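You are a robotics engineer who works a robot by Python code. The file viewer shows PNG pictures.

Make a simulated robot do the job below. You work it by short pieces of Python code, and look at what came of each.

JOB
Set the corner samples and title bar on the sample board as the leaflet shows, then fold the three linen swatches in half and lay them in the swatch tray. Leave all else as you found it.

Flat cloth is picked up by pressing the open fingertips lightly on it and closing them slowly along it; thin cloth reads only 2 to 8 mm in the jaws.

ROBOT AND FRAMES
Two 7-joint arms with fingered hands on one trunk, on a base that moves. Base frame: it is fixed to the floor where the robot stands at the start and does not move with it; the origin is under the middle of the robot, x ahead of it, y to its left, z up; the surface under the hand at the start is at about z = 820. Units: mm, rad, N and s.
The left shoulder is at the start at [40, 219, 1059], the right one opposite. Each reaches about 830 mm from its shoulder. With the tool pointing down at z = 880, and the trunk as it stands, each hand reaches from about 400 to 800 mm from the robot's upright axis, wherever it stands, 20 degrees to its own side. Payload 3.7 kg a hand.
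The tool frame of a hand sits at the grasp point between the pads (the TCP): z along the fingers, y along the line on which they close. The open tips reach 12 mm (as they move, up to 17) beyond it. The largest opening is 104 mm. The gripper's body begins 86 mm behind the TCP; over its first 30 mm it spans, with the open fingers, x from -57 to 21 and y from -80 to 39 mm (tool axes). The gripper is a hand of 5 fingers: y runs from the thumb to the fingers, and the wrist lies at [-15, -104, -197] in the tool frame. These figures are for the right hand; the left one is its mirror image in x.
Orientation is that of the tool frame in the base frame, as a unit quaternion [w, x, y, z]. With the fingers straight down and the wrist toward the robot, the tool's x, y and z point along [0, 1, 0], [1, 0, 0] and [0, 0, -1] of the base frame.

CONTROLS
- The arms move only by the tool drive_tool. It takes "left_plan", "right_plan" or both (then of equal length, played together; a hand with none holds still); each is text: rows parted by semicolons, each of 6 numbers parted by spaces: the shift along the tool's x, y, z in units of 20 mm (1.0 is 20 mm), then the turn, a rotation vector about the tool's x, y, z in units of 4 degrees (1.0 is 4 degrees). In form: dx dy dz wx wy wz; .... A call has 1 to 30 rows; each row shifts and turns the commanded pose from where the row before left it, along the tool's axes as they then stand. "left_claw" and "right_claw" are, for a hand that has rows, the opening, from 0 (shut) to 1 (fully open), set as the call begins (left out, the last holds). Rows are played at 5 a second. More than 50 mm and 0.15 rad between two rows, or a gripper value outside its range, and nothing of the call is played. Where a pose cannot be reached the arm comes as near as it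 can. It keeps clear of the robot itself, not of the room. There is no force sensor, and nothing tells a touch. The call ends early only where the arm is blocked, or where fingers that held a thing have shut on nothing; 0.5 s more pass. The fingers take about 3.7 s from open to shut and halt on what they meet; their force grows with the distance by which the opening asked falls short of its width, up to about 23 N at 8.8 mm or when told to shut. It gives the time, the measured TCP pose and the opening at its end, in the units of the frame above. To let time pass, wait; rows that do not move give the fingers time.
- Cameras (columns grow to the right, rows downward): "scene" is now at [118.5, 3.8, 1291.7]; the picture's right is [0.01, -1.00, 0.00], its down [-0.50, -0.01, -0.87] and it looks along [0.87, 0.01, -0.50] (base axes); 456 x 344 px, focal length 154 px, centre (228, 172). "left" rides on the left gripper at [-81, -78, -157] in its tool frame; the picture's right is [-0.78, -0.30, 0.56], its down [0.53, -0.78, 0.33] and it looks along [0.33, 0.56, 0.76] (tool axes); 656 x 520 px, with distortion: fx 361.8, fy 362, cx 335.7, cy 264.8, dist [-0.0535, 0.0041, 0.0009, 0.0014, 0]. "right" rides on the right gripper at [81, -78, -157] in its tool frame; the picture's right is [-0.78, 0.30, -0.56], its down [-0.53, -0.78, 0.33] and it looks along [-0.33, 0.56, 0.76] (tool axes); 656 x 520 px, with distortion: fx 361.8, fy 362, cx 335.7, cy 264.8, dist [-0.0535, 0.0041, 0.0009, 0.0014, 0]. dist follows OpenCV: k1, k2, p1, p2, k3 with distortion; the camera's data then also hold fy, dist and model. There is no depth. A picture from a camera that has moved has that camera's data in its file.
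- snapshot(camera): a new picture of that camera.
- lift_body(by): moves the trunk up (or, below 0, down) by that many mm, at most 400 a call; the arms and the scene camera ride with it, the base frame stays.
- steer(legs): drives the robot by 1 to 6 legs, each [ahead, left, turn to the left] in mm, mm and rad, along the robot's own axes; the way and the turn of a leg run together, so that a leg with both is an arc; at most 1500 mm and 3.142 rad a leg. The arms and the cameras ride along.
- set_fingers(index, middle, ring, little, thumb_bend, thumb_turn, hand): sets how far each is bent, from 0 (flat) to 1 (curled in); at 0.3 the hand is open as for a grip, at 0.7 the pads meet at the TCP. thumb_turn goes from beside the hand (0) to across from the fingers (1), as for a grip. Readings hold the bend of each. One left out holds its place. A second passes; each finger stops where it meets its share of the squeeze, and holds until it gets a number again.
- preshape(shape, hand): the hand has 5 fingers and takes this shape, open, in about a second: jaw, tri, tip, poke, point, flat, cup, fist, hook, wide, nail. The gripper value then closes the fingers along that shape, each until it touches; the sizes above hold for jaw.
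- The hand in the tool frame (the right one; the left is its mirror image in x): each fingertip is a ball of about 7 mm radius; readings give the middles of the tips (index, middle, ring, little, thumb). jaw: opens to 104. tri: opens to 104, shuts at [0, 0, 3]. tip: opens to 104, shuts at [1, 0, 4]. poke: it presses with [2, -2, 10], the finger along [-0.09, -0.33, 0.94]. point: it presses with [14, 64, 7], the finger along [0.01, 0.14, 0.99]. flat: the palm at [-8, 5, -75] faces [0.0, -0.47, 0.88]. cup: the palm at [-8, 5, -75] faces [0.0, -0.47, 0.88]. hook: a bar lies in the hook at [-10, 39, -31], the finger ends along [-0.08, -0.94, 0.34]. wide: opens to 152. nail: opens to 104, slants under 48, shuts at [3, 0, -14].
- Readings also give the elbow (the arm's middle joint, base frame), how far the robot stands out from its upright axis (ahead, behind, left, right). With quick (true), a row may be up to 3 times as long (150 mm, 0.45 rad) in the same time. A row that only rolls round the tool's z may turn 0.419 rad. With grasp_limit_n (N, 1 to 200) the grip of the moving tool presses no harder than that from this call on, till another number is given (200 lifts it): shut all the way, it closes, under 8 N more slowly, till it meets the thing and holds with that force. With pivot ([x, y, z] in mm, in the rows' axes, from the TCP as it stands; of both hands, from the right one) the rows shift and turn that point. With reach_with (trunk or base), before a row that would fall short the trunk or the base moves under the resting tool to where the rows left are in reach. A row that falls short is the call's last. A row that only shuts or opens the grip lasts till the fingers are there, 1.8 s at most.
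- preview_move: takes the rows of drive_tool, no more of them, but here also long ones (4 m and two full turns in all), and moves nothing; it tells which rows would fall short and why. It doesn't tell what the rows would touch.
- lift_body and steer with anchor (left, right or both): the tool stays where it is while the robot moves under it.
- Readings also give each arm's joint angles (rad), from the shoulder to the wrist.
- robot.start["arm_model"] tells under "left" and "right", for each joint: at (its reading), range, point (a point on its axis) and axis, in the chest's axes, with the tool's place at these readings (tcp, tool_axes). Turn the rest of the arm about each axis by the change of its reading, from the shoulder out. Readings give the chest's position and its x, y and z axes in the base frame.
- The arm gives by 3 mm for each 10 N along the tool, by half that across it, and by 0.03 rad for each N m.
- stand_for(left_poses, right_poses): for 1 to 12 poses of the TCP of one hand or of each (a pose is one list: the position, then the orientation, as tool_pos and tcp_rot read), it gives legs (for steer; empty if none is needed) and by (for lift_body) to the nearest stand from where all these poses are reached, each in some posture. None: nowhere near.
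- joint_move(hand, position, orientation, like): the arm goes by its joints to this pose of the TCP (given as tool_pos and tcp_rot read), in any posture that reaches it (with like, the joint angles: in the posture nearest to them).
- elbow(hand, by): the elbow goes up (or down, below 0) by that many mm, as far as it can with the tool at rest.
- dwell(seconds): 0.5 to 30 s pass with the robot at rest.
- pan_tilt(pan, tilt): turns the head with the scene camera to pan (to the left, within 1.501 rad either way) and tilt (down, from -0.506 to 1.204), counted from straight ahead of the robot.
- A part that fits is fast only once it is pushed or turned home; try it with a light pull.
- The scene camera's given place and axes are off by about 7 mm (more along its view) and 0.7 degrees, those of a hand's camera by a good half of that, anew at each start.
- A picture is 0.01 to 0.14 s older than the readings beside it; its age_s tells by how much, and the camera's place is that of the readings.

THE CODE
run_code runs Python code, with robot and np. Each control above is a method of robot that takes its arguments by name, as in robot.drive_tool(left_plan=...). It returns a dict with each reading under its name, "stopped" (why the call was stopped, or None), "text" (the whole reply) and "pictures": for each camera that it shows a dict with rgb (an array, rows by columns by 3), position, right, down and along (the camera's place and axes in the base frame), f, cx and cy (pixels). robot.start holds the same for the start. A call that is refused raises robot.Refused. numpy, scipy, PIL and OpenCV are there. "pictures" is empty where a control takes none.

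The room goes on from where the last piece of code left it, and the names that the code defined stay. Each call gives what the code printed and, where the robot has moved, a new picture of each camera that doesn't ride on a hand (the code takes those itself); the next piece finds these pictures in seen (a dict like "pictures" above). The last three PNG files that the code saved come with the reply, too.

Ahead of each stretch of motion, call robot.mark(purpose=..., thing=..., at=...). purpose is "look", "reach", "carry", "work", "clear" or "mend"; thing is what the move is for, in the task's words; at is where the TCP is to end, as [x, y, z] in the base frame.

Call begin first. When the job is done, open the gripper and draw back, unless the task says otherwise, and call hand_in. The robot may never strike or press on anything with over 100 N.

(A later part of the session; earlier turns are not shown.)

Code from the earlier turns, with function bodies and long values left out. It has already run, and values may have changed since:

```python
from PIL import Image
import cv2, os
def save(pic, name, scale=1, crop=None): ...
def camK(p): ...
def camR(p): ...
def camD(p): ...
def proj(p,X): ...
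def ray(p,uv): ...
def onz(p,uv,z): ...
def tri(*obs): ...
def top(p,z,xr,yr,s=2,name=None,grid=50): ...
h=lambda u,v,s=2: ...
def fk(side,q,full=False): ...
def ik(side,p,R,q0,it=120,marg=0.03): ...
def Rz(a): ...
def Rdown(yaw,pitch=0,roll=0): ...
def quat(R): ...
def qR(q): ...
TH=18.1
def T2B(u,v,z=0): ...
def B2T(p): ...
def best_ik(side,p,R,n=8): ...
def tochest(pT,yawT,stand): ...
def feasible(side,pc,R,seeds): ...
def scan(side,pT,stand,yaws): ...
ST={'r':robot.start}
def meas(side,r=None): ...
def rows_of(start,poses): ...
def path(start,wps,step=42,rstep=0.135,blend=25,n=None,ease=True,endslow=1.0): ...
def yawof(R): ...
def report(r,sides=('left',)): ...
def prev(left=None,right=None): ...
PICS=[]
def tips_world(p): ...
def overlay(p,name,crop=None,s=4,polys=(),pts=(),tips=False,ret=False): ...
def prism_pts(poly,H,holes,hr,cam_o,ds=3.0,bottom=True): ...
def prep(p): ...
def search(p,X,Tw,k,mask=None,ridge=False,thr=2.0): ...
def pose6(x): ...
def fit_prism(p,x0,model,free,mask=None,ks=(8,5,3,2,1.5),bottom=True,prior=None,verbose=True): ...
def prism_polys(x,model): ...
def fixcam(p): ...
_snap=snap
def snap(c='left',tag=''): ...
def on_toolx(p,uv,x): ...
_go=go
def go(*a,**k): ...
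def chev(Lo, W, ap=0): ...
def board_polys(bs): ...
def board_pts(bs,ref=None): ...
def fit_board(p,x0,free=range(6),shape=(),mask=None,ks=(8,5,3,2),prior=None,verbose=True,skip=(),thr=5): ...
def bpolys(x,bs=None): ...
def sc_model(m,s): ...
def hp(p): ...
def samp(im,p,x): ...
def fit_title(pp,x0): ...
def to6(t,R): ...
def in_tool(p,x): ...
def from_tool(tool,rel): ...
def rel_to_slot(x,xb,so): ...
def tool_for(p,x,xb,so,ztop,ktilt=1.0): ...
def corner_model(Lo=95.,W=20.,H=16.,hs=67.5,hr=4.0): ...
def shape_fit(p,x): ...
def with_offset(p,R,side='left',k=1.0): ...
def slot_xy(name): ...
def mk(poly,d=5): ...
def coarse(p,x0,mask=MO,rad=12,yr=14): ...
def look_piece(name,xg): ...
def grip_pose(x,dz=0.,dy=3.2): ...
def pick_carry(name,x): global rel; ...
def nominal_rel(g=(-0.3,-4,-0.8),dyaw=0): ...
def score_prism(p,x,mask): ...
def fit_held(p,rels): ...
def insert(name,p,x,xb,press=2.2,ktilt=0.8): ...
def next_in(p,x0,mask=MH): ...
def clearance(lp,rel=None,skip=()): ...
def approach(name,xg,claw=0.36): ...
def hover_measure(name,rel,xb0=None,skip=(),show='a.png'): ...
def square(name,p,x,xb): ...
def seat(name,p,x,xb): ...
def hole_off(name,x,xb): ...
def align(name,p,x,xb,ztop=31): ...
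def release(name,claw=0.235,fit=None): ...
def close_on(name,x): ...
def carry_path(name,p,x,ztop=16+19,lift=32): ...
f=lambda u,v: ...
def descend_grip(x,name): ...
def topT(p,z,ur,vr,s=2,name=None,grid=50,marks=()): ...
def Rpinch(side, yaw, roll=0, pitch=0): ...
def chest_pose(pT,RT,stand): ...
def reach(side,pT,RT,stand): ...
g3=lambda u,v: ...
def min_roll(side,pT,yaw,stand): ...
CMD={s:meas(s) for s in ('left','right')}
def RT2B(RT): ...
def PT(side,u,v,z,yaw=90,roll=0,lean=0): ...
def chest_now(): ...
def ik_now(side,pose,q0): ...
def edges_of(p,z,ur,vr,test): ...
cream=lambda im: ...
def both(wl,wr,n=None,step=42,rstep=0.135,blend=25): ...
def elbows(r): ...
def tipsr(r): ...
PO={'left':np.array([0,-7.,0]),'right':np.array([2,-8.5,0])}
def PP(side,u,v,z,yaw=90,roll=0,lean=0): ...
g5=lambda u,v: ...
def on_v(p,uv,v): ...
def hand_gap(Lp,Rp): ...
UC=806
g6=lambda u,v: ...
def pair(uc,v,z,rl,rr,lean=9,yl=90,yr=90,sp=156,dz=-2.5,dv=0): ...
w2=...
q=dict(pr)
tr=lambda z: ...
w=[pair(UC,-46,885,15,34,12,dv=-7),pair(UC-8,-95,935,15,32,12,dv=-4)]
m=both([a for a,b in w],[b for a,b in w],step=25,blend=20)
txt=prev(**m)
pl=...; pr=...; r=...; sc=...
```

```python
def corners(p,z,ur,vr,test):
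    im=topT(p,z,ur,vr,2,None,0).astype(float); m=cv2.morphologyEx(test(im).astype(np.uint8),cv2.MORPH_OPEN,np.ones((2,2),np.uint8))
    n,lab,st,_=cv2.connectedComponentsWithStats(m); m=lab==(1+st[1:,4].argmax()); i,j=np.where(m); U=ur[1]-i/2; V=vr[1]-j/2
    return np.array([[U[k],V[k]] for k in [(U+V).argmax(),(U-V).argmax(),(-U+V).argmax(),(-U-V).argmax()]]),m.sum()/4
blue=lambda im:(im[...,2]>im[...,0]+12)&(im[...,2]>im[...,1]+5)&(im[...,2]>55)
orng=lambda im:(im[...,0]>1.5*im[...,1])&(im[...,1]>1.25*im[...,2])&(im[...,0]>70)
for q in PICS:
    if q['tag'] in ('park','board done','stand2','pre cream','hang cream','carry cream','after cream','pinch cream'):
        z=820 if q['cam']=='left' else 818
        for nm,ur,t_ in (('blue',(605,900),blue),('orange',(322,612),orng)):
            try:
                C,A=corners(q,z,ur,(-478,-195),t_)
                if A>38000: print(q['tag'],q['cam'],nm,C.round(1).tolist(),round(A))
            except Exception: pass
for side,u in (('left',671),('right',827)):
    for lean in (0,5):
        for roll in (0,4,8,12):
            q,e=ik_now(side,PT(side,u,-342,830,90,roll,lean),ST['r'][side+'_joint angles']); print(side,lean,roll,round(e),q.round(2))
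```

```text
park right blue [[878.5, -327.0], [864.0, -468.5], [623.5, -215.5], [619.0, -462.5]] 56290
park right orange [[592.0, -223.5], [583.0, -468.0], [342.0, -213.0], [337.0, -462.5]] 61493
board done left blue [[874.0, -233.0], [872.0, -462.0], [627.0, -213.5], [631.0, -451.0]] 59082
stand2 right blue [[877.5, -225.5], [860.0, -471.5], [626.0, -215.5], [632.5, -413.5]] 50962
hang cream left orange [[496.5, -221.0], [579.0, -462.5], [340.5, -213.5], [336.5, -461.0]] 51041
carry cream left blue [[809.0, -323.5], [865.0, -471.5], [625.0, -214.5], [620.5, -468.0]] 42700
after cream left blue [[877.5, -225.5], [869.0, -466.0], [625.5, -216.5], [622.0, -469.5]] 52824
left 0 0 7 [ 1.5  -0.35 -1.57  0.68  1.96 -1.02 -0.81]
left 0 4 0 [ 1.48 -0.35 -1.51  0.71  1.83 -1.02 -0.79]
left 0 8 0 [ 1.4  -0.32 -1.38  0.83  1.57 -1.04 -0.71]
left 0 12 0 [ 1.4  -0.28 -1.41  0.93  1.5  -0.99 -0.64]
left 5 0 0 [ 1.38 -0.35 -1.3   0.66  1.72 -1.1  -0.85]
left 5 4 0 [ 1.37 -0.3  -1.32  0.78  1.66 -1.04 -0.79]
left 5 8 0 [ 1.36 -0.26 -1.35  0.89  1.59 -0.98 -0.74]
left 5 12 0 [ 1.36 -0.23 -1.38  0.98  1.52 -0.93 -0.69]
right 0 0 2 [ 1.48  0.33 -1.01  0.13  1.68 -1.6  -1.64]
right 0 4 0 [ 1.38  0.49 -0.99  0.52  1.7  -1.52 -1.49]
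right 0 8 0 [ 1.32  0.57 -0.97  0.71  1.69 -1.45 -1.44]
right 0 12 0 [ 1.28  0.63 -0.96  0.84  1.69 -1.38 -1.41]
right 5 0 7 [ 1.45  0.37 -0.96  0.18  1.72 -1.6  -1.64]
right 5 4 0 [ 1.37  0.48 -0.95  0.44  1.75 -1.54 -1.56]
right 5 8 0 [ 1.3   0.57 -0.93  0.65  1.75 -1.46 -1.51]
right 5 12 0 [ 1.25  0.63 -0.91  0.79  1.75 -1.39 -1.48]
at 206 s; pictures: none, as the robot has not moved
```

```python
def touch(name,gL,gR,via,lean_via=4):
    wl=[v[0] for v in via]+[(gL[0]+[0,0,30],gL[1]),gL]; wr=[v[1] for v in via]+[(gR[0]+[0,0,30],gR[1]),gR]
    m=both(wl[:-1],wr[:-1],step=38,blend=30)
    for s,g in (('left',gL),('right',gR)):
        m[s]=m[s]+[(g[0]+[0,0,dz],g[1]) for dz in (18,8,3,0)]
    txt=prev(**m); print(len(m['left']),min(hand_gap(a,b) for a,b in zip(m['left'],m['right'])),txt.split('\n')[0])
    if 'every row' not in txt: print(txt); return None
    robot.mark(purpose='reach',thing=name+' linen swatch',at=gL[0].round().tolist())
    r=go(**m,lc=0.48,rc=0.48); elbows(r); tipsr(r); return r
gL=PT('left',669,-342,830,yaw=91.7,roll=4); gR=PT('right',825,-346.5,826.8,yaw=88.3,roll=4)
r=touch('blue',gL,gR,[(PT('left',695,-240,925,90,9,5),PT('right',851,-240,922,90,18,5))])
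if r:
    pl=snap('left','on blue'); pr=snap('right','on blue'); sc=snap('scene')
    mk_=[(876,-224),(866,-470),(625,-215),(620,-464)]
    Image.fromarray(np.hstack([topT(pl,820.5,(590,910),(-500,-170),2,marks=mk_),topT(pr,817.5,(590,910),(-500,-170),2,marks=mk_)])).save('a.png')
    save(sc,'s.png',6,(180,80,370,210))
```

```text
13 36 every row is in reach
left t 208.9 stop None pos [ 742.7 -118.6  832.8] err [ 0.6 -1.4  2.8] rot err [-0.36  0.11  0.04] w 49.6 q [1.48, -0.37, -1.5, 0.67, 1.86, -1.04, -0.84] chest z 1059.5
right t 208.9 stop None pos [892.3 -74.  828.7] err [ 0.5 -1.   1.9] rot err [ 0.15 -0.28  0.17] w 49.6 q [1.35, 0.52, -0.96, 0.57, 1.68, -1.51, -1.45] chest z 1059.5
elbows T [ 474.  -20. 1036.] [ 529. -465. 1010.]
left 49.6 [[-9.4, 31.9, 3.8], [9.3, 32.6, 3.8], [-0.5, -32.8, 2.6]]
right 49.6 [[8.9, 32.1, 4.5], [-9.3, 31.9, 4.1], [-0.1, -32.7, 3.2]]
at 209 s; pictures: scene, a.png, s.png
```

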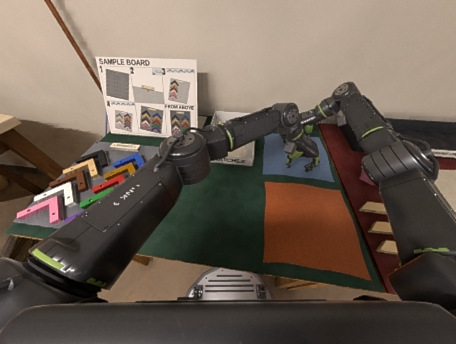

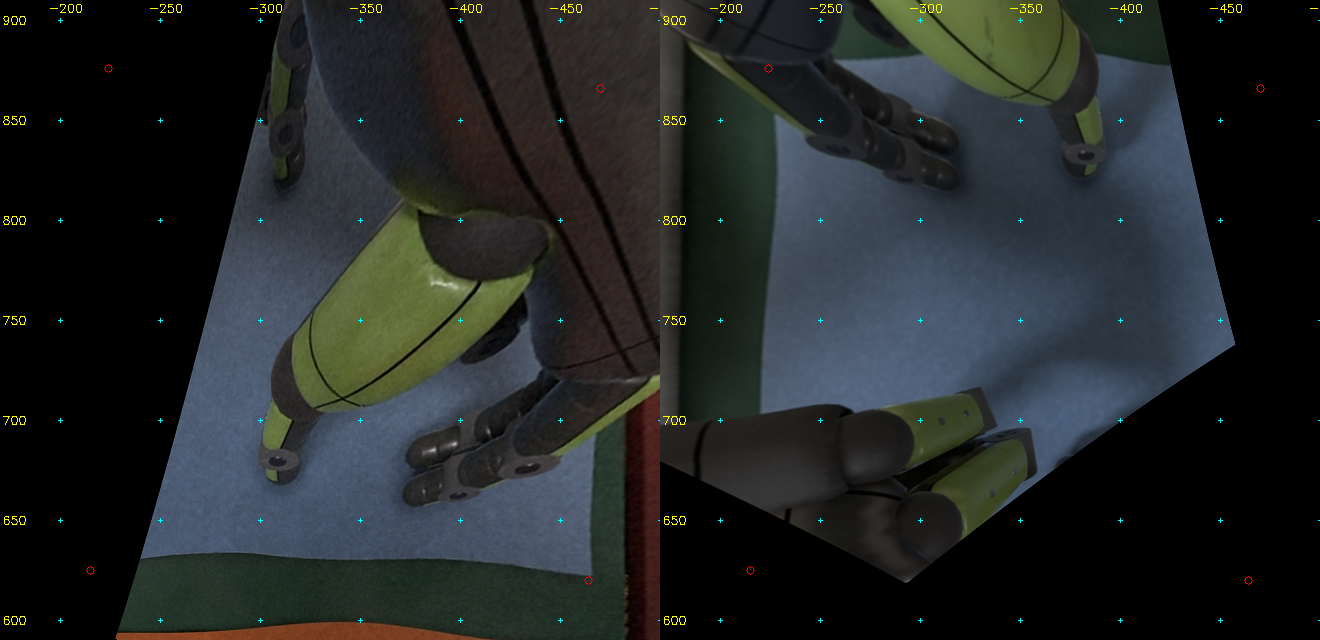

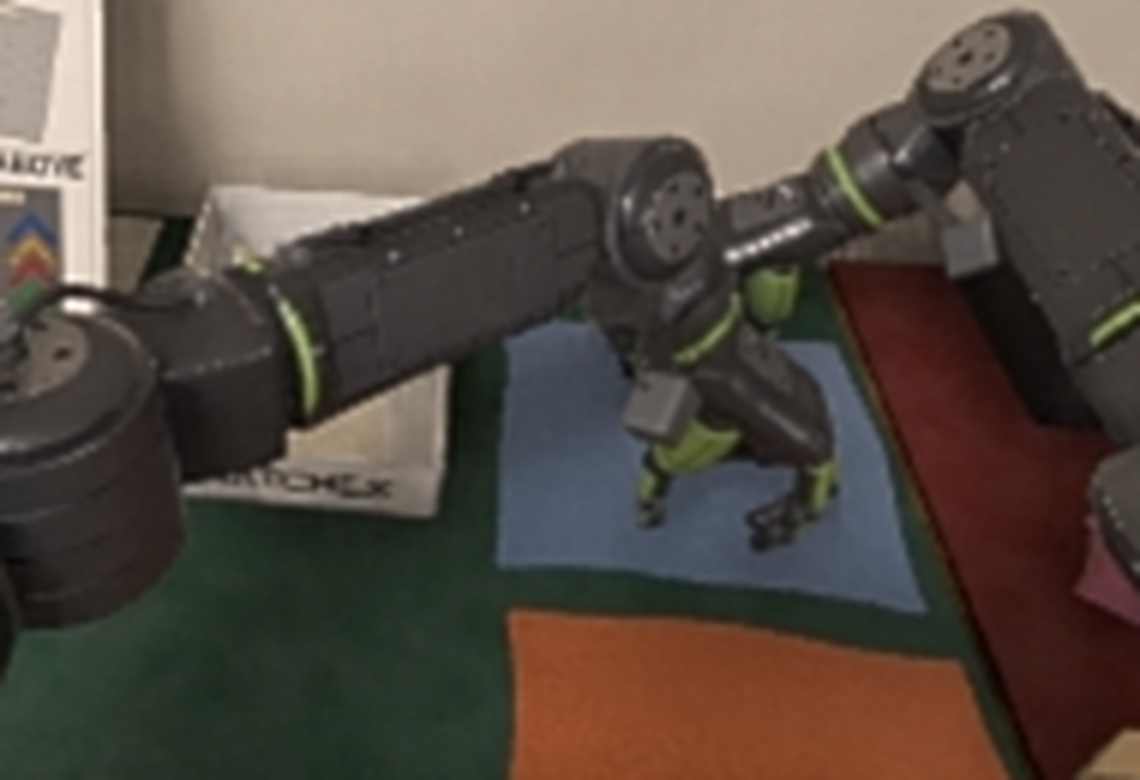

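```python
import inspect
print(CMD['left'][0],CMD['right'][0])
print(PO, UC)
pl=snap('left','l0'); pr=snap('right','r0')
```

```text
[ 742.14636339 -117.23384879  830.        ] [891.82486146 -73.04564656 826.8       ]
{'left': array([ 0., -7.,  0.]), 'right': array([ 2. , -8.5,  0. ])} 806
at 209 s; pictures: none, as the robot has not moved
```

```python
robot.mark(purpose='work',thing='blue linen swatch',at=CMD['left'][0].round().tolist())
r=go(left=[CMD['left']]*9,right=[CMD['right']]*9,lc=0,rc=0)
print(r['text'][:900]); tipsr(r)
pl=snap('left','l1'); pr=snap('right','r1')
save(pl,'a.png',1.3); save(pr,'b.png',1.3)
```

```text
left t 212.8 stop None pos [ 743.  -118.1  832. ] err [ 0.9 -0.9  2. ] rot err [-0.35 -0.01  0.04] w 3.8 q [1.48, -0.37, -1.5, 0.67, 1.85, -1.04, -0.83] chest z 1059.4
right t 212.8 stop None pos [892.7 -73.5 829.1] err [ 0.9 -0.5  2.3] rot err [ 0.15 -0.28  0.17] w 0.0 q [1.36, 0.52, -0.96, 0.57, 1.68, -1.51, -1.45] chest z 1059.4
time_s: 212.8
left_tool_pos: [743.0, -118.1, 832.0]
left_tcp_rot: [-0.003, 0.989, 0.143, 0.034]
left_gripper_width: 3.8
left_shape: tri
left_bend: [0.63, 0.75, 1.0, 1.0, 0.79, 1.0]
left_fingertips: [[-8.7, 16.8, 2.0], [10.5, -9.2, -2.9], [25.4, -5.1, -66.2], [37.4, -4.9, -71.4], [-2.7, 8.2, -3.8]]
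left_joint angles: [1.48, -0.367, -1.504, 0.674, 1.854, -1.044, -0.834]
left_elbow: [457.1, 129.0, 1035.0]
right_tool_pos: [892.7, -73.5, 829.1]
right_tcp_rot: [0.037, -0.144, 0.989, 0.007]
right_gripper_width: 0.0
right_shape: tri
right_bend: [0.71, 0.72, 1.0, 1.0, 0.66, 1.0]
right_fingertips: [[8.0, 1.4, 3.6], [-7.7, -1.6, 2.9], [-24.8, -4.2, -66.4], [-37.7, -4.6, -71.0], [0.5, -12.2, 3.2]]
right_joint angles: [1.356, 0.515, -0.962, 0.567, 1.679, -1.51, -1.454]
right_elbow: [647.0, -277.0, 1010.8]
left joints allow a turn about the tool's z of: [0.0, -1.396]
right joints allow a turn about th
left 3.8 [[-8.7, 16.8, 2.0], [10.5, -9.2, -2.9], [-2.7, 8.2, -3.8]]
right 0.0 [[8.0, 1.4, 3.6], [-7.7, -1.6, 2.9], [0.5, -12.2, 3.2]]
at 213 s; pictures: scene, a.png, b.png
```

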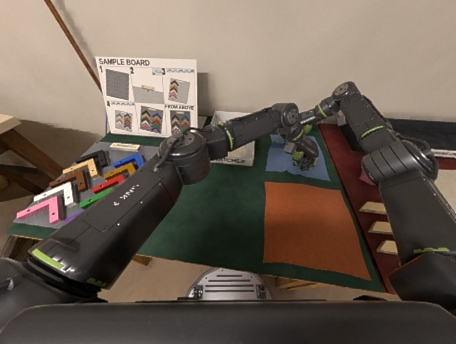

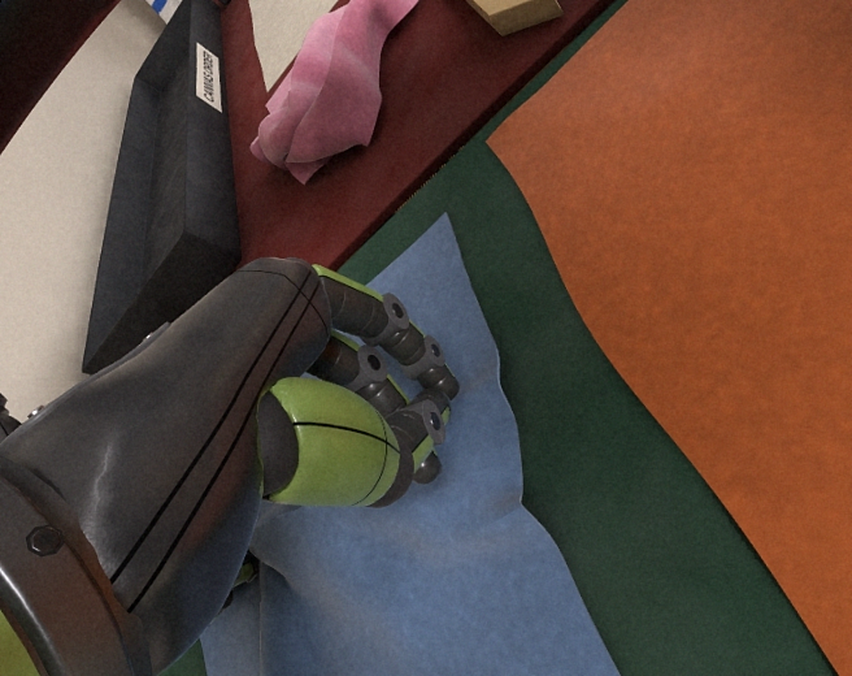

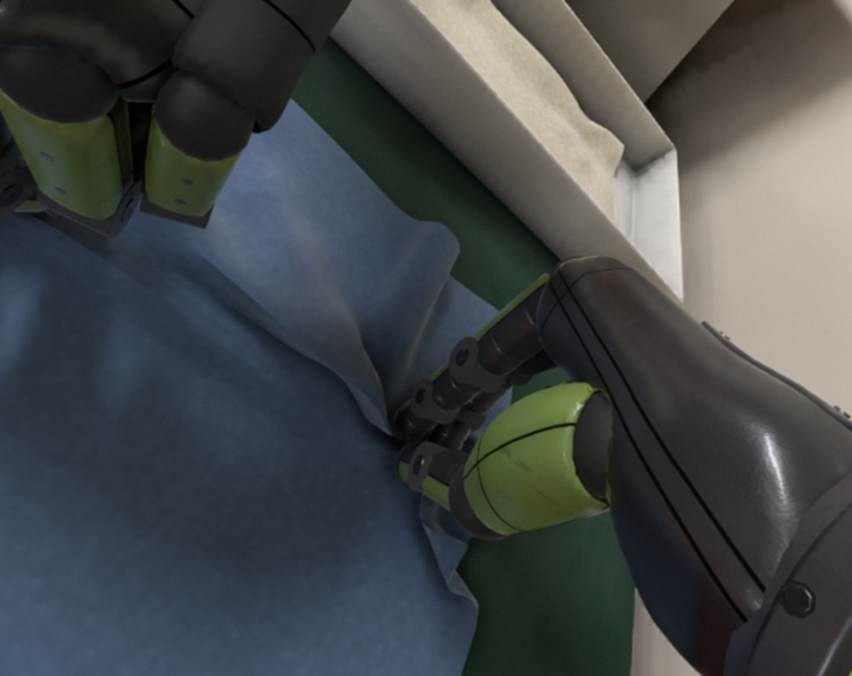

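```python
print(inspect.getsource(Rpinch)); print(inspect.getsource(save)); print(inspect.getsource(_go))
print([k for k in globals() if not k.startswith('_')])
save(pl,'a.png',4,(250,230,440,440))
topT(pl,823,(540,900),(-520,-180),2.4,'b.png')
topT(pr,823,(560,920),(-520,-180),2.4,'c.png')
for s in ('left','right'):
    p,R=meas(s,r)
    for t in r[s+'_fingertips']:
        print(s,B2T(p+R@np.array(t)).round(1))
```

```text
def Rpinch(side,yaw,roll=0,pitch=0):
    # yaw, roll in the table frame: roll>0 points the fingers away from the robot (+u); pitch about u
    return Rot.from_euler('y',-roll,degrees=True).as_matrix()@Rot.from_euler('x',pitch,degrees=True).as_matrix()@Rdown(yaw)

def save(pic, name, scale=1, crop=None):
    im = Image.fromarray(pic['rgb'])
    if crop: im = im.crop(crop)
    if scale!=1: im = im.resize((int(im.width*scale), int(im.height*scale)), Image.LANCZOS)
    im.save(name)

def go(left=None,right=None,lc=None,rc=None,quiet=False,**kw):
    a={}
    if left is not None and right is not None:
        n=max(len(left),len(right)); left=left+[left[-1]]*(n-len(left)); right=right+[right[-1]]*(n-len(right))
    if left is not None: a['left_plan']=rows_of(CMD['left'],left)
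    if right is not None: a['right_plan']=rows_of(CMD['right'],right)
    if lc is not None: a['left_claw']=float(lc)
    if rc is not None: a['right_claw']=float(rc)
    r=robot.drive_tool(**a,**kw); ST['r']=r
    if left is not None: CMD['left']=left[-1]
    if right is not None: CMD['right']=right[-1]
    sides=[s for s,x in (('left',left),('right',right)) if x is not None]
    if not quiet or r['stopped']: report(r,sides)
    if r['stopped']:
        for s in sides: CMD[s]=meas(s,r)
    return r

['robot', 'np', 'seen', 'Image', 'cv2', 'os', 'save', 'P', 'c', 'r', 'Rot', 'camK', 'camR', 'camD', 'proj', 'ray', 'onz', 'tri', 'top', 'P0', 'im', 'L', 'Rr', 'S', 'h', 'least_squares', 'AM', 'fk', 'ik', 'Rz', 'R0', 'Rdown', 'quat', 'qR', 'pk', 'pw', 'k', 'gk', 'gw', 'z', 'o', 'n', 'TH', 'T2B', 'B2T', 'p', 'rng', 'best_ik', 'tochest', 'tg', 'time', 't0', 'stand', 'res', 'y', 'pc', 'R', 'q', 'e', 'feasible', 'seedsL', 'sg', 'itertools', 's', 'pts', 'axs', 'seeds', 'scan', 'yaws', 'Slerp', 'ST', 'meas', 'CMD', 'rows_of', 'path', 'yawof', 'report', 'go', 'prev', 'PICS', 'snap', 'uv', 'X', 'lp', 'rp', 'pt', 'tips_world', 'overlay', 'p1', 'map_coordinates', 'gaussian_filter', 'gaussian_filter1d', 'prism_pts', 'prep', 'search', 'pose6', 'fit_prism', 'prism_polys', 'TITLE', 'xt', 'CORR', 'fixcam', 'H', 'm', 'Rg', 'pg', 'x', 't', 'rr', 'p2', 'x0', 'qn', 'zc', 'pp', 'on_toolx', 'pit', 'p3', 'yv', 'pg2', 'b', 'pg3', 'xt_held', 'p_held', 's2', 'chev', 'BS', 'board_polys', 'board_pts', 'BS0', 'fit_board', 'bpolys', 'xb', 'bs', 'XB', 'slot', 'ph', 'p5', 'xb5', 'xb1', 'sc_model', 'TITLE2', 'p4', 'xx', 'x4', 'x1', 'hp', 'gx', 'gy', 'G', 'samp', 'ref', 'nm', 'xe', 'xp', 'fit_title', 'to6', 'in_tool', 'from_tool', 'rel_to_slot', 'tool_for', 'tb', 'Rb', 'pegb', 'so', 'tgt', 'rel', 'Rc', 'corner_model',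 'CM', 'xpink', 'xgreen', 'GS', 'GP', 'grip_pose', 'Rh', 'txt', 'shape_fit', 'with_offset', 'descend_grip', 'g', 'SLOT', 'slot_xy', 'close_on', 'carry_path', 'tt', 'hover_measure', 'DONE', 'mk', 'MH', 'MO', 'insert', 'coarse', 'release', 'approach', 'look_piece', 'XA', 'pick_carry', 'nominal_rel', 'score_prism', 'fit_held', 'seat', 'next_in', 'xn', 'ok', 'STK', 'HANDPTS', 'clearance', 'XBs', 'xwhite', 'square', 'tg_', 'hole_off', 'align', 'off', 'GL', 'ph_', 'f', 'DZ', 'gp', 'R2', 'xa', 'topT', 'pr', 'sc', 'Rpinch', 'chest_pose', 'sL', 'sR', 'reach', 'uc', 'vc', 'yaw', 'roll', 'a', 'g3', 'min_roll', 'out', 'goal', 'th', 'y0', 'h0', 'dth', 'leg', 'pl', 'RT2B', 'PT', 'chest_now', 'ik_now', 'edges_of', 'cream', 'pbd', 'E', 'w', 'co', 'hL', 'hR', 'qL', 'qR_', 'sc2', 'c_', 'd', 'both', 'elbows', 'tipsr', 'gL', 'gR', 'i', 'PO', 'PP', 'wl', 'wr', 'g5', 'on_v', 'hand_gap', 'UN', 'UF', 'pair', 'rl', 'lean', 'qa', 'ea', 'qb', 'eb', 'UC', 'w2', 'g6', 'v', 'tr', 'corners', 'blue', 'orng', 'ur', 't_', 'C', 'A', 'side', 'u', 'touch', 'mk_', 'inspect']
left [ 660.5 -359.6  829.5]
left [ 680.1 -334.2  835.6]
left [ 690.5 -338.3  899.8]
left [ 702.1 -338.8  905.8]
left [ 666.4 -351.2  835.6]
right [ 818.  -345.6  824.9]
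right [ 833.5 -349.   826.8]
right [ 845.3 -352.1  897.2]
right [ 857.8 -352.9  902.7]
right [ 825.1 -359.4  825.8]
at 213 s; pictures: a.png, b.png, c.png
```

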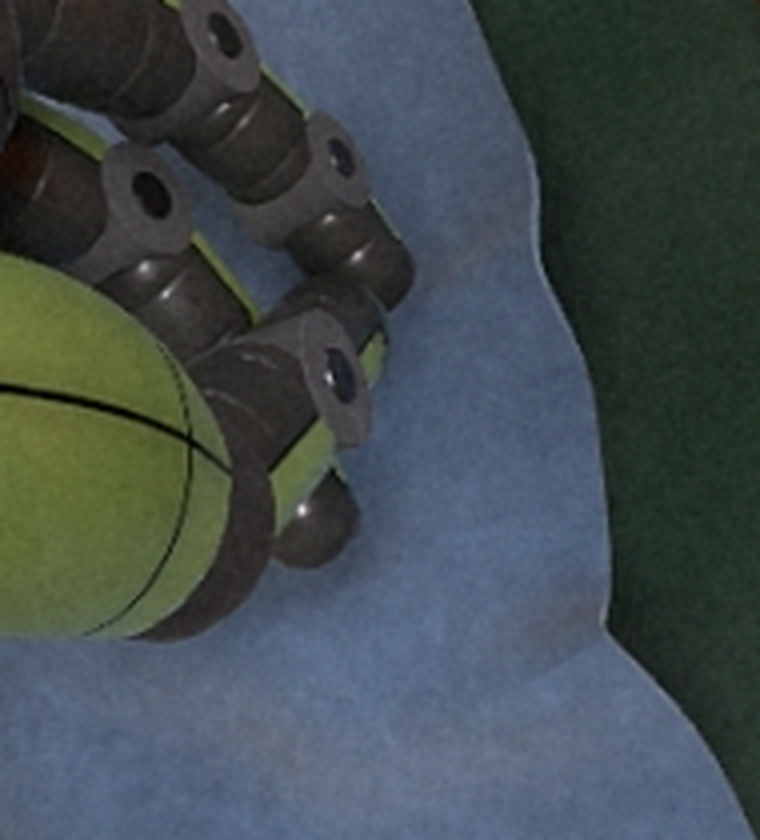

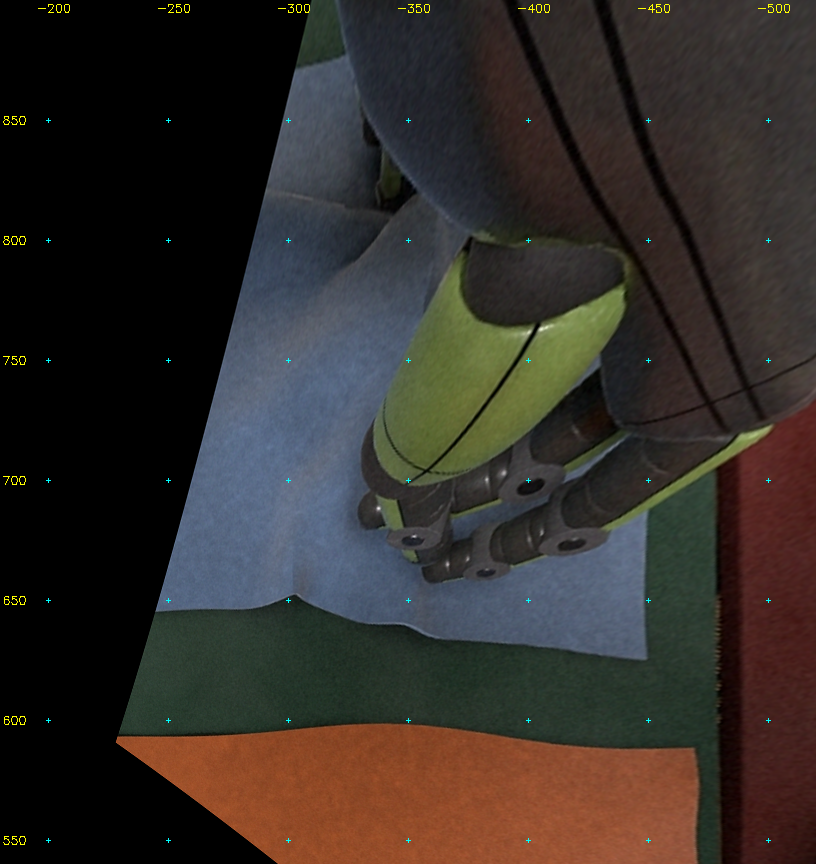

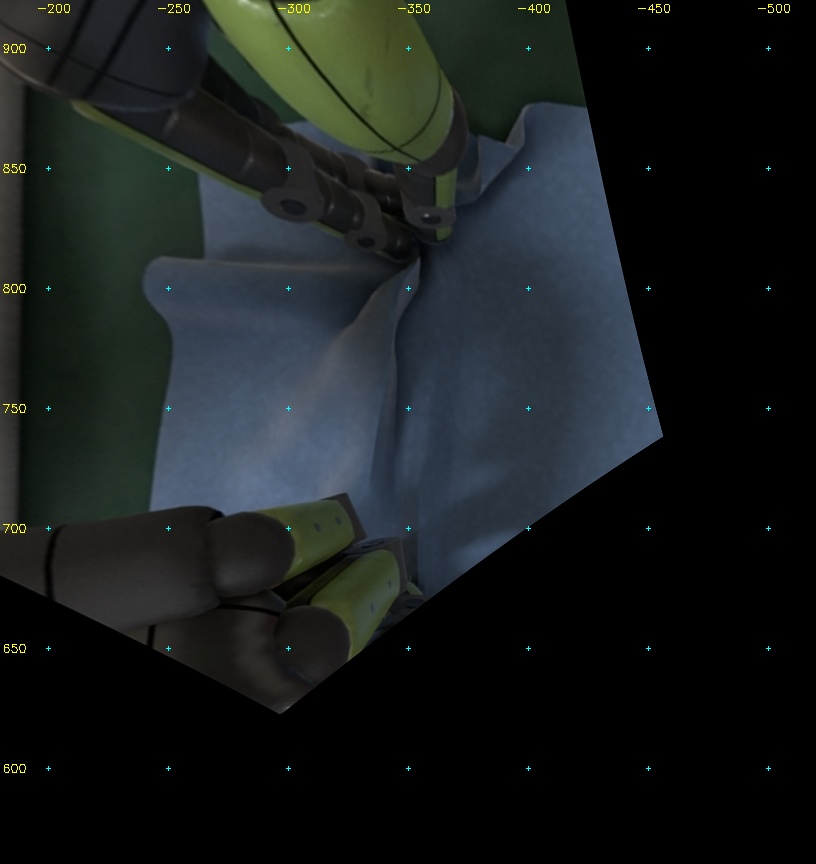

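```python
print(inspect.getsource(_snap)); print(type(PICS), list(PICS.keys())[-22:] if isinstance(PICS,dict) else len(PICS))
it=list(PICS.items())[-22:] if isinstance(PICS,dict) else list(enumerate(PICS))[-22:]
for k_,p_ in it:
    print(k_, [kk for kk in p_.keys() if kk!='rgb'][:14] if k_==it[0][0] else '')
    if 'tool' in p_:
        tp,tR=p_['tool']; print('   ',B2T(tp).round(1),(Rz(TH).T@tR).round(3).tolist())
print(r['text'][880:])
print([ (np.round(j['range'],2).tolist()) for j in robot.start['arm_model']['left']['joints']] if 'joints' in robot.start['arm_model']['left'] else robot.start['arm_model']['left'].keys())
```

```text
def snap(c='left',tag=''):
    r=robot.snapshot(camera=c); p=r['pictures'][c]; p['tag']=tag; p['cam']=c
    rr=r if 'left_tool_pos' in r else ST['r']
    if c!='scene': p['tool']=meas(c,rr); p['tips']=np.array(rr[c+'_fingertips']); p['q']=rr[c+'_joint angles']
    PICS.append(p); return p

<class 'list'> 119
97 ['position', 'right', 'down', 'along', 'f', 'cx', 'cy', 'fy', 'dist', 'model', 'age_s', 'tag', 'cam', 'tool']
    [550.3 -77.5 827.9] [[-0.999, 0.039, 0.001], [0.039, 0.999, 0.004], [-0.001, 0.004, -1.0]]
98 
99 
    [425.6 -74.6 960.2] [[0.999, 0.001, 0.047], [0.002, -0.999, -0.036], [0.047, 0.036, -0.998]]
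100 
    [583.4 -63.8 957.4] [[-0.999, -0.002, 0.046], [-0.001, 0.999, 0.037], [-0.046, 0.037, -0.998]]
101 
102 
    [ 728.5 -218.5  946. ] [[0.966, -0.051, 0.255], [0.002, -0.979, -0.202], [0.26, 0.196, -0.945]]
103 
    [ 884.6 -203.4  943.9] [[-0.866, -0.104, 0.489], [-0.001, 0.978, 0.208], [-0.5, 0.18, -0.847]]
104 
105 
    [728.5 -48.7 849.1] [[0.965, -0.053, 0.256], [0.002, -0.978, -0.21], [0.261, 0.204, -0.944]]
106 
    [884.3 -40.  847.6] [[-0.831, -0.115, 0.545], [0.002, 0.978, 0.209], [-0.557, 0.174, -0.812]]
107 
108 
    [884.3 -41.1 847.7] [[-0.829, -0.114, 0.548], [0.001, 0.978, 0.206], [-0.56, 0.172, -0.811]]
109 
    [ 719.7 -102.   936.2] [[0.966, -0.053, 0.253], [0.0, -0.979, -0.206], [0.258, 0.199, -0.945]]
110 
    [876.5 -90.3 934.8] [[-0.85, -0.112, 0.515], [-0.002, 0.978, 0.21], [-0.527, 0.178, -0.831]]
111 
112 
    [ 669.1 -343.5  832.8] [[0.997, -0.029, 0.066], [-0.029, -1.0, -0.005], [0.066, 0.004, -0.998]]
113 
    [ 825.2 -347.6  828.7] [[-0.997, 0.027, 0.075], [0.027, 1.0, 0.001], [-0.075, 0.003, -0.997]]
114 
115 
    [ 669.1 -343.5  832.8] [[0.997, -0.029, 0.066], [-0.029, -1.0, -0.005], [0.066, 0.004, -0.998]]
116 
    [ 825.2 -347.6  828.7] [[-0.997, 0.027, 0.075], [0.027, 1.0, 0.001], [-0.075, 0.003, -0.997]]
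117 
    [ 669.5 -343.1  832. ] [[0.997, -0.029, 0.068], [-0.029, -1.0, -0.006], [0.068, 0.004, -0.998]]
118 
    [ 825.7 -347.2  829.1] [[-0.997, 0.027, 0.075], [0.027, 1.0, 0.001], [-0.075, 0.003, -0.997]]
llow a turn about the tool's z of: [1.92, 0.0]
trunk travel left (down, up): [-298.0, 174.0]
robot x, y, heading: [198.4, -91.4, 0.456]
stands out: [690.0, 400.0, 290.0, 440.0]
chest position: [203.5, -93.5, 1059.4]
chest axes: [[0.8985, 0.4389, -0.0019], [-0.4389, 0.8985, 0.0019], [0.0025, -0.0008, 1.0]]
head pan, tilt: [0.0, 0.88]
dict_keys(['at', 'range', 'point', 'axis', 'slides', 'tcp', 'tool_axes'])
at 213 s; pictures: none, as the robot has not moved
```

```python
print(np.round(robot.start['arm_model']['left']['range'],2).tolist())
for i_ in list(range(90,101))+[112,113,117,118]:
    p_=PICS[i_]
    if 'tool' in p_:
        tp,tR=p_['tool']; print(i_,p_['tag'],p_['cam'],B2T(tp).round(1),(Rz(TH).T@tR)[2].round(3).tolist(),np.round(p_['q'],2).tolist())
        print('      tool',p_['tips'][[0,1,4]].round(1).tolist(),' z',[(tp+tR@t)[2].round(1) for t in p_['tips'][[0,1,4]]])
```

```text
[[-1.15, 2.97], [-0.4, 2.57], [-2.57, 2.57], [0.03, 2.51], [-2.86, 2.86], [-2.01, 2.01], [-3.0, 3.0]]
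92 pre cream right [550.1 -73.7 894.5] [-0.001, 0.004, -1.0] [1.31, 0.49, -1.15, 1.95, 1.45, -1.28, -0.0]
      tool [[9.3, 57.9, 2.8], [-9.3, 58.7, 3.6], [-0.1, -60.0, 1.6]]  z [np.float64(891.9), np.float64(891.1), np.float64(892.7)]
93 pre cream left [392.2 -67.7 884.6] [-0.002, -0.002, -1.0] [1.35, 0.81, -1.24, 2.46, 1.69, -1.16, -0.12]
      tool [[-8.5, 18.6, 3.5], [7.2, 20.1, 4.4], [0.1, -21.4, 2.6]]  z [np.float64(881.1), np.float64(880.1), np.float64(882.0)]
94 on cream left [392.5 -64.2 831.7] [-0.001, 0.004, -1.0] [1.21, 0.85, -1.33, 2.46, 1.52, -1.09, -0.2]
      tool [[-8.9, 32.7, 4.2], [8.0, 32.3, 3.9], [0.8, -32.3, 3.2]]  z [np.float64(827.6), np.float64(827.9), np.float64(828.4)]
95 on cream right [549.9 -77.7 829.3] [-0.001, 0.004, -1.0] [1.18, 0.52, -1.22, 1.95, 1.34, -1.18, -0.06]
      tool [[8.3, 31.9, 3.9], [-8.5, 32.3, 3.2], [-0.7, -33.1, 3.1]]  z [np.float64(825.5), np.float64(826.2), np.float64(826.1)]
96 pinch cream left [393.6 -64.  831. ] [0.002, 0.002, -1.0] [1.21, 0.84, -1.33, 2.46, 1.51, -1.1, -0.2]
      tool [[-10.2, -2.3, 3.3], [9.1, -1.9, 2.4], [-1.1, -12.2, 2.2]]  z [np.float64(827.7), np.float64(828.6), np.float64(828.8)]
97 pinch cream right [550.3 -77.5 827.9] [-0.001, 0.004, -1.0] [1.17, 0.52, -1.22, 1.95, 1.33, -1.18, -0.06]
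      tool [[9.8, 0.0, 3.1], [-9.1, -6.9, 0.7], [6.0, -14.0, 1.8]]  z [np.float64(824.8), np.float64(827.2), np.float64(826.0)]
99 hang cream left [425.6 -74.6 960.2] [0.047, 0.036, -0.998] [1.5, 0.75, -1.1, 2.33, 1.86, -1.23, -0.11]
      tool [[-11.0, -0.6, 2.9], [9.1, -2.9, 3.4], [-1.9, -11.7, 2.0]]  z [np.float64(956.8), np.float64(957.1), np.float64(957.7)]
100 hang cream right [583.4 -63.8 957.4] [-0.046, 0.037, -0.998] [1.41, 0.42, -1.06, 1.8, 1.55, -1.35, -0.12]
      tool [[9.8, 0.0, 3.1], [-9.1, -6.9, 0.7], [6.0, -14.0, 1.8]]  z [np.float64(953.9), np.float64(956.9), np.float64(954.8)]
112 on blue left [ 669.1 -343.5  832.8] [0.066, 0.004, -0.998] [1.48, -0.37, -1.5, 0.67, 1.86, -1.04, -0.84]
      tool [[-9.4, 31.9, 3.8], [9.3, 32.6, 3.8], [-0.5, -32.8, 2.6]]  z [np.float64(828.5), np.float64(829.7), np.float64(830.1)]
113 on blue right [ 825.2 -347.6  828.7] [-0.075, 0.003, -0.997] [1.35, 0.52, -0.96, 0.57, 1.68, -1.51, -1.45]
      tool [[8.9, 32.1, 4.5], [-9.3, 31.9, 4.1], [-0.1, -32.7, 3.2]]  z [np.float64(823.6), np.float64(825.4), np.float64(825.4)]
117 l1 left [ 669.5 -343.1  832. ] [0.068, 0.004, -0.998] [1.48, -0.37, -1.5, 0.67, 1.85, -1.04, -0.83]
      tool [[-8.7, 16.8, 2.0], [10.5, -9.2, -2.9], [-2.7, 8.2, -3.8]]  z [np.float64(829.5), np.float64(835.6), np.float64(835.6)]
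118 r1 right [ 825.7 -347.2  829.1] [-0.075, 0.003, -0.997] [1.36, 0.52, -0.96, 0.57, 1.68, -1.51, -1.45]
      tool [[8.0, 1.4, 3.6], [-7.7, -1.6, 2.9], [0.5, -12.2, 3.2]]  z [np.float64(824.9), np.float64(826.8), np.float64(825.8)]
at 213 s; pictures: none, as the robot has not moved
```

```python
print(np.round(blue,1) if not isinstance(blue,dict) else blue)
a_=topT(PICS[115],823,(580,900),(-500,-190),2.0); b_=topT(PICS[117],823,(580,900),(-500,-190),2.0)
Image.fromarray(np.hstack([a_,b_])).save('a.png')
a_=topT(PICS[116],823,(580,900),(-500,-190),2.0); b_=topT(PICS[118],823,(580,900),(-500,-190),2.0)
Image.fromarray(np.hstack([a_,b_])).save('b.png')
sc=snap('scene','s'); save(sc,'c.png',7,(240,100,370,210))
```

```text
Traceback (most recent call last):
  File "code94", line 1, in <module>
    print(np.round(blue,1) if not isinstance(blue,dict) else blue)
          ~~~~~~~~^^^^^^^^
TypeError: unsupported operand type(s) for *: 'function' and 'float'
at 213 s; pictures: none, as the robot has not moved
```

```python
a_=topT(PICS[115],823,(580,900),(-500,-190),2.0); b_=topT(PICS[117],823,(580,900),(-500,-190),2.0)
Image.fromarray(np.hstack([a_,b_])).save('a.png')
a_=topT(PICS[116],823,(580,900),(-500,-190),2.0); b_=topT(PICS[118],823,(580,900),(-500,-190),2.0)
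Image.fromarray(np.hstack([a_,b_])).save('b.png')
sc=snap('scene','s'); save(sc,'c.png',7,(240,100,370,210))
```

```text
at 213 s; pictures: a.png, b.png, c.png
```

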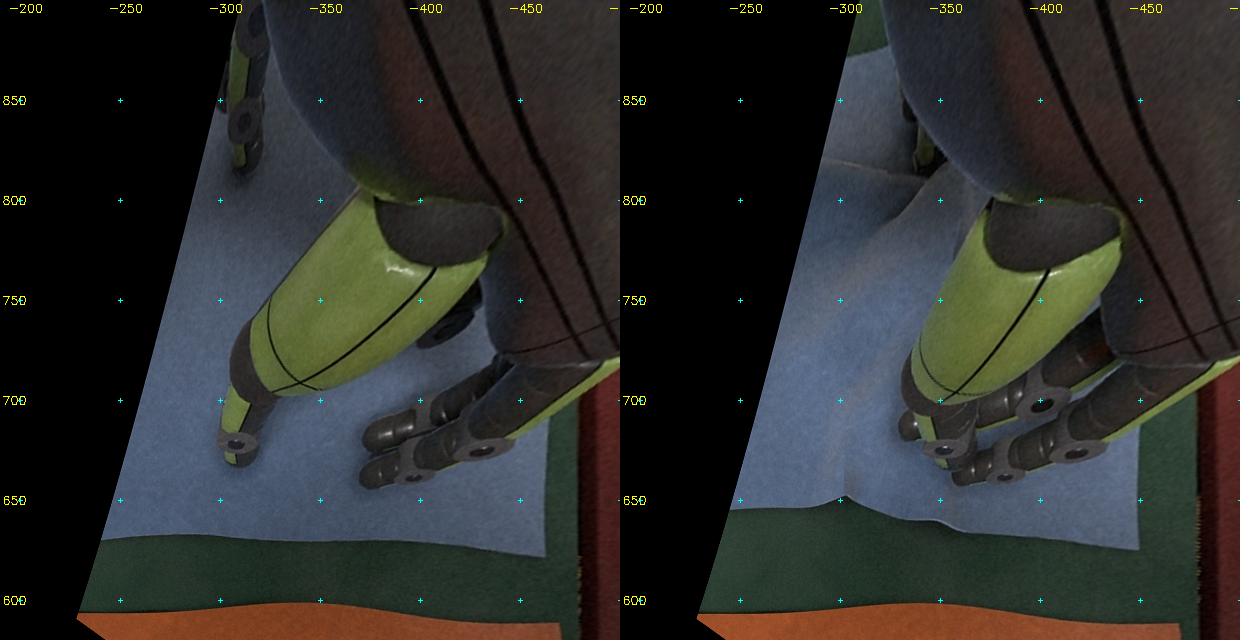

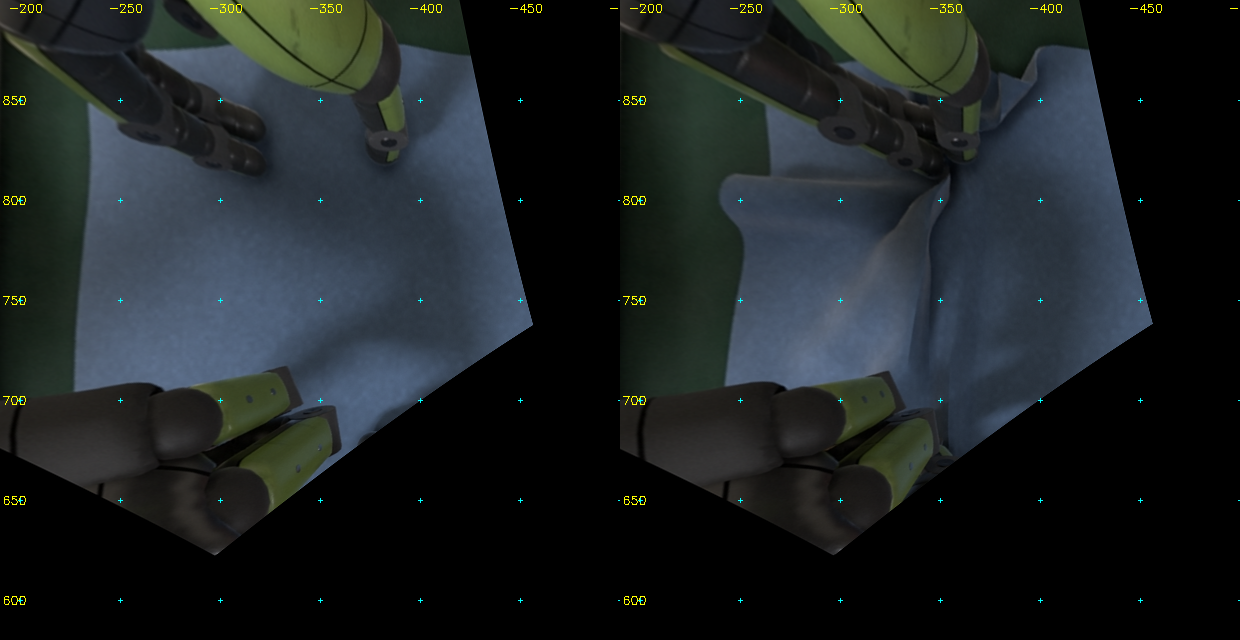

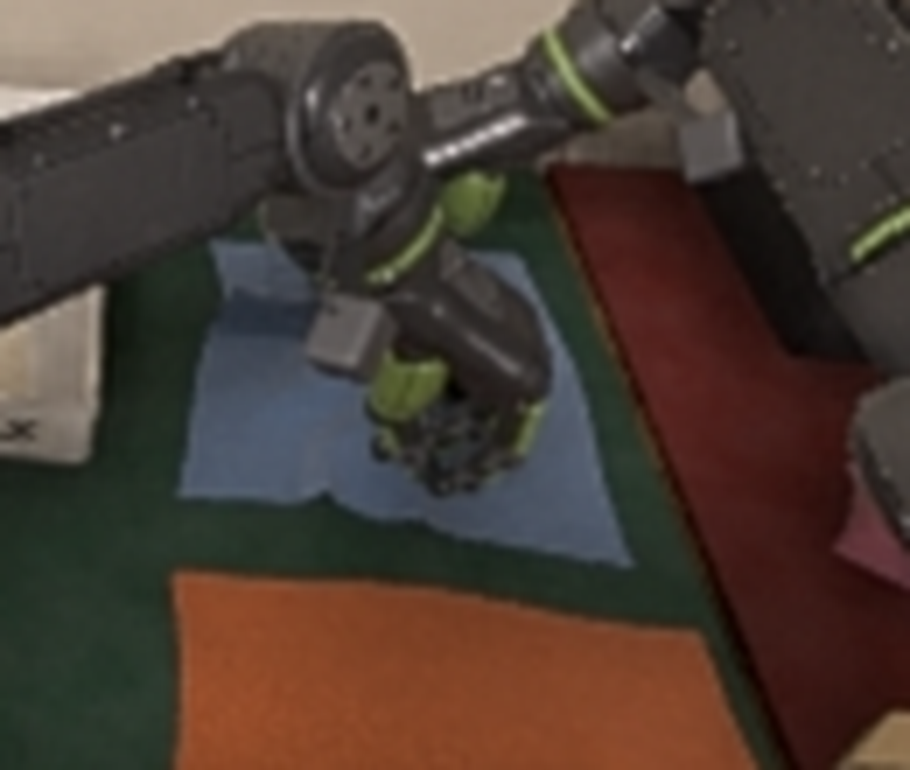

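```python
gL=PT('left',677,-332,828.5,yaw=91,roll=3,lean=1.7)
up=PT('left',673,-337,842,yaw=91.3,roll=3.5,lean=1)
ov=(gL[0]+[0,0,14],gL[1])
ml=[(CMD['left'][0]+[0,0,7],CMD['left'][1]),up]+[up]*1+[ov]*4+[(gL[0]+[0,0,dz],gL[1]) for dz in (14,12,8,3,0)]
txt=prev(left=ml); print(txt.split('\n')[0], min(hand_gap(a,CMD['right']) for a in ml))
print(ik_now('left',gL,np.array(r['left_joint angles'])))
if 'every row' in txt:
    robot.mark(purpose='mend',thing='blue linen swatch',at=gL[0].round().tolist())
    r=go(left=ml,lc=0.48); tipsr(r)
    p,R=meas('left',r); print([B2T(p+R@np.array(t)).round(1).tolist() for t in np.array(r['left_fingertips'])[[0,1,4]]])
    pl=snap('left','on blue 2'); topT(pl,823,(580,900),(-500,-190),2.4,'a.png')
else: print(txt)
```

```text
every row is in reach 37
(array([ 1.46023826, -0.32913004, -1.48685923,  0.6813884 ,  1.86988635, -1.04206302, -0.86663407]), np.float64(0.014408742916969558))
left t 215.6 stop None pos [ 746.9 -106.3  832.4] err [ 0.3 -1.1  3.9] rot err [ 0.27 -0.04 -0.03] w 50.3 q [1.47, -0.35, -1.47, 0.66, 1.86, -1.06, -0.87] chest z 1059.5
left 50.3 [[-8.9, 32.4, 3.7], [9.6, 32.4, 4.1], [0.1, -32.7, 2.6]]
right 0.0 [[8.0, 1.4, 3.6], [-7.7, -1.6, 2.9], [0.5, -12.2, 3.2]]
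[[667.6, -365.4, 829.0], [686.1, -365.7, 829.6], [677.8, -300.5, 829.0]]
at 216 s; pictures: scene, a.png
```

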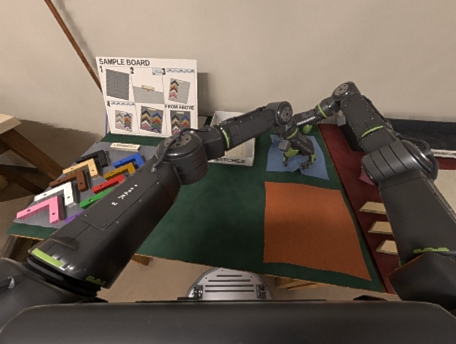

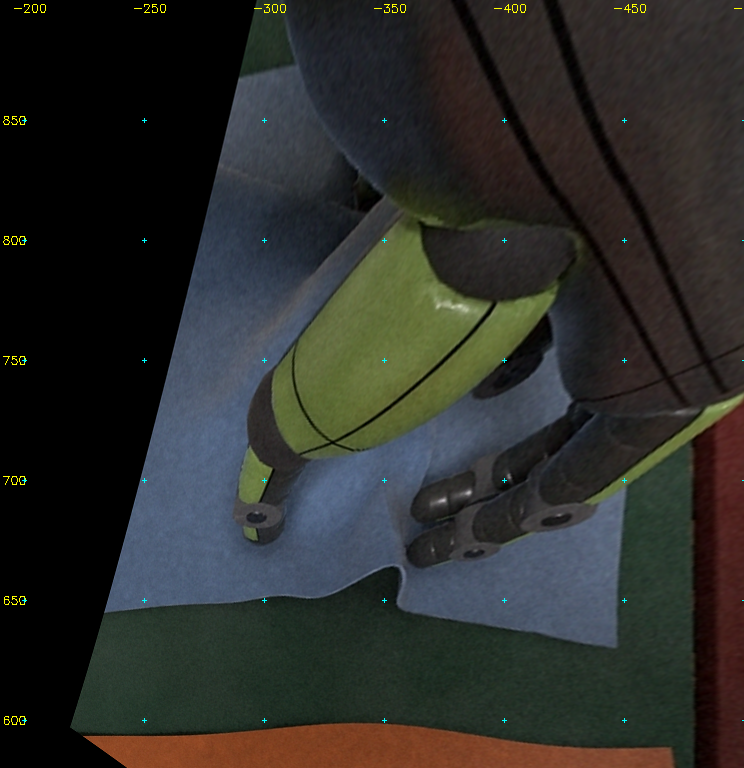

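```python
sc=snap('scene','s'); pr=snap('right','r')
a_=topT(sc,823,(560,900),(-500,-190),2.2); b_=topT(pr,823,(560,900),(-500,-190),2.2)
Image.fromarray(np.hstack([a_,b_])).save('a.png'); save(pl,'b.png',1.4)
```

```text
at 216 s; pictures: a.png, b.png
```

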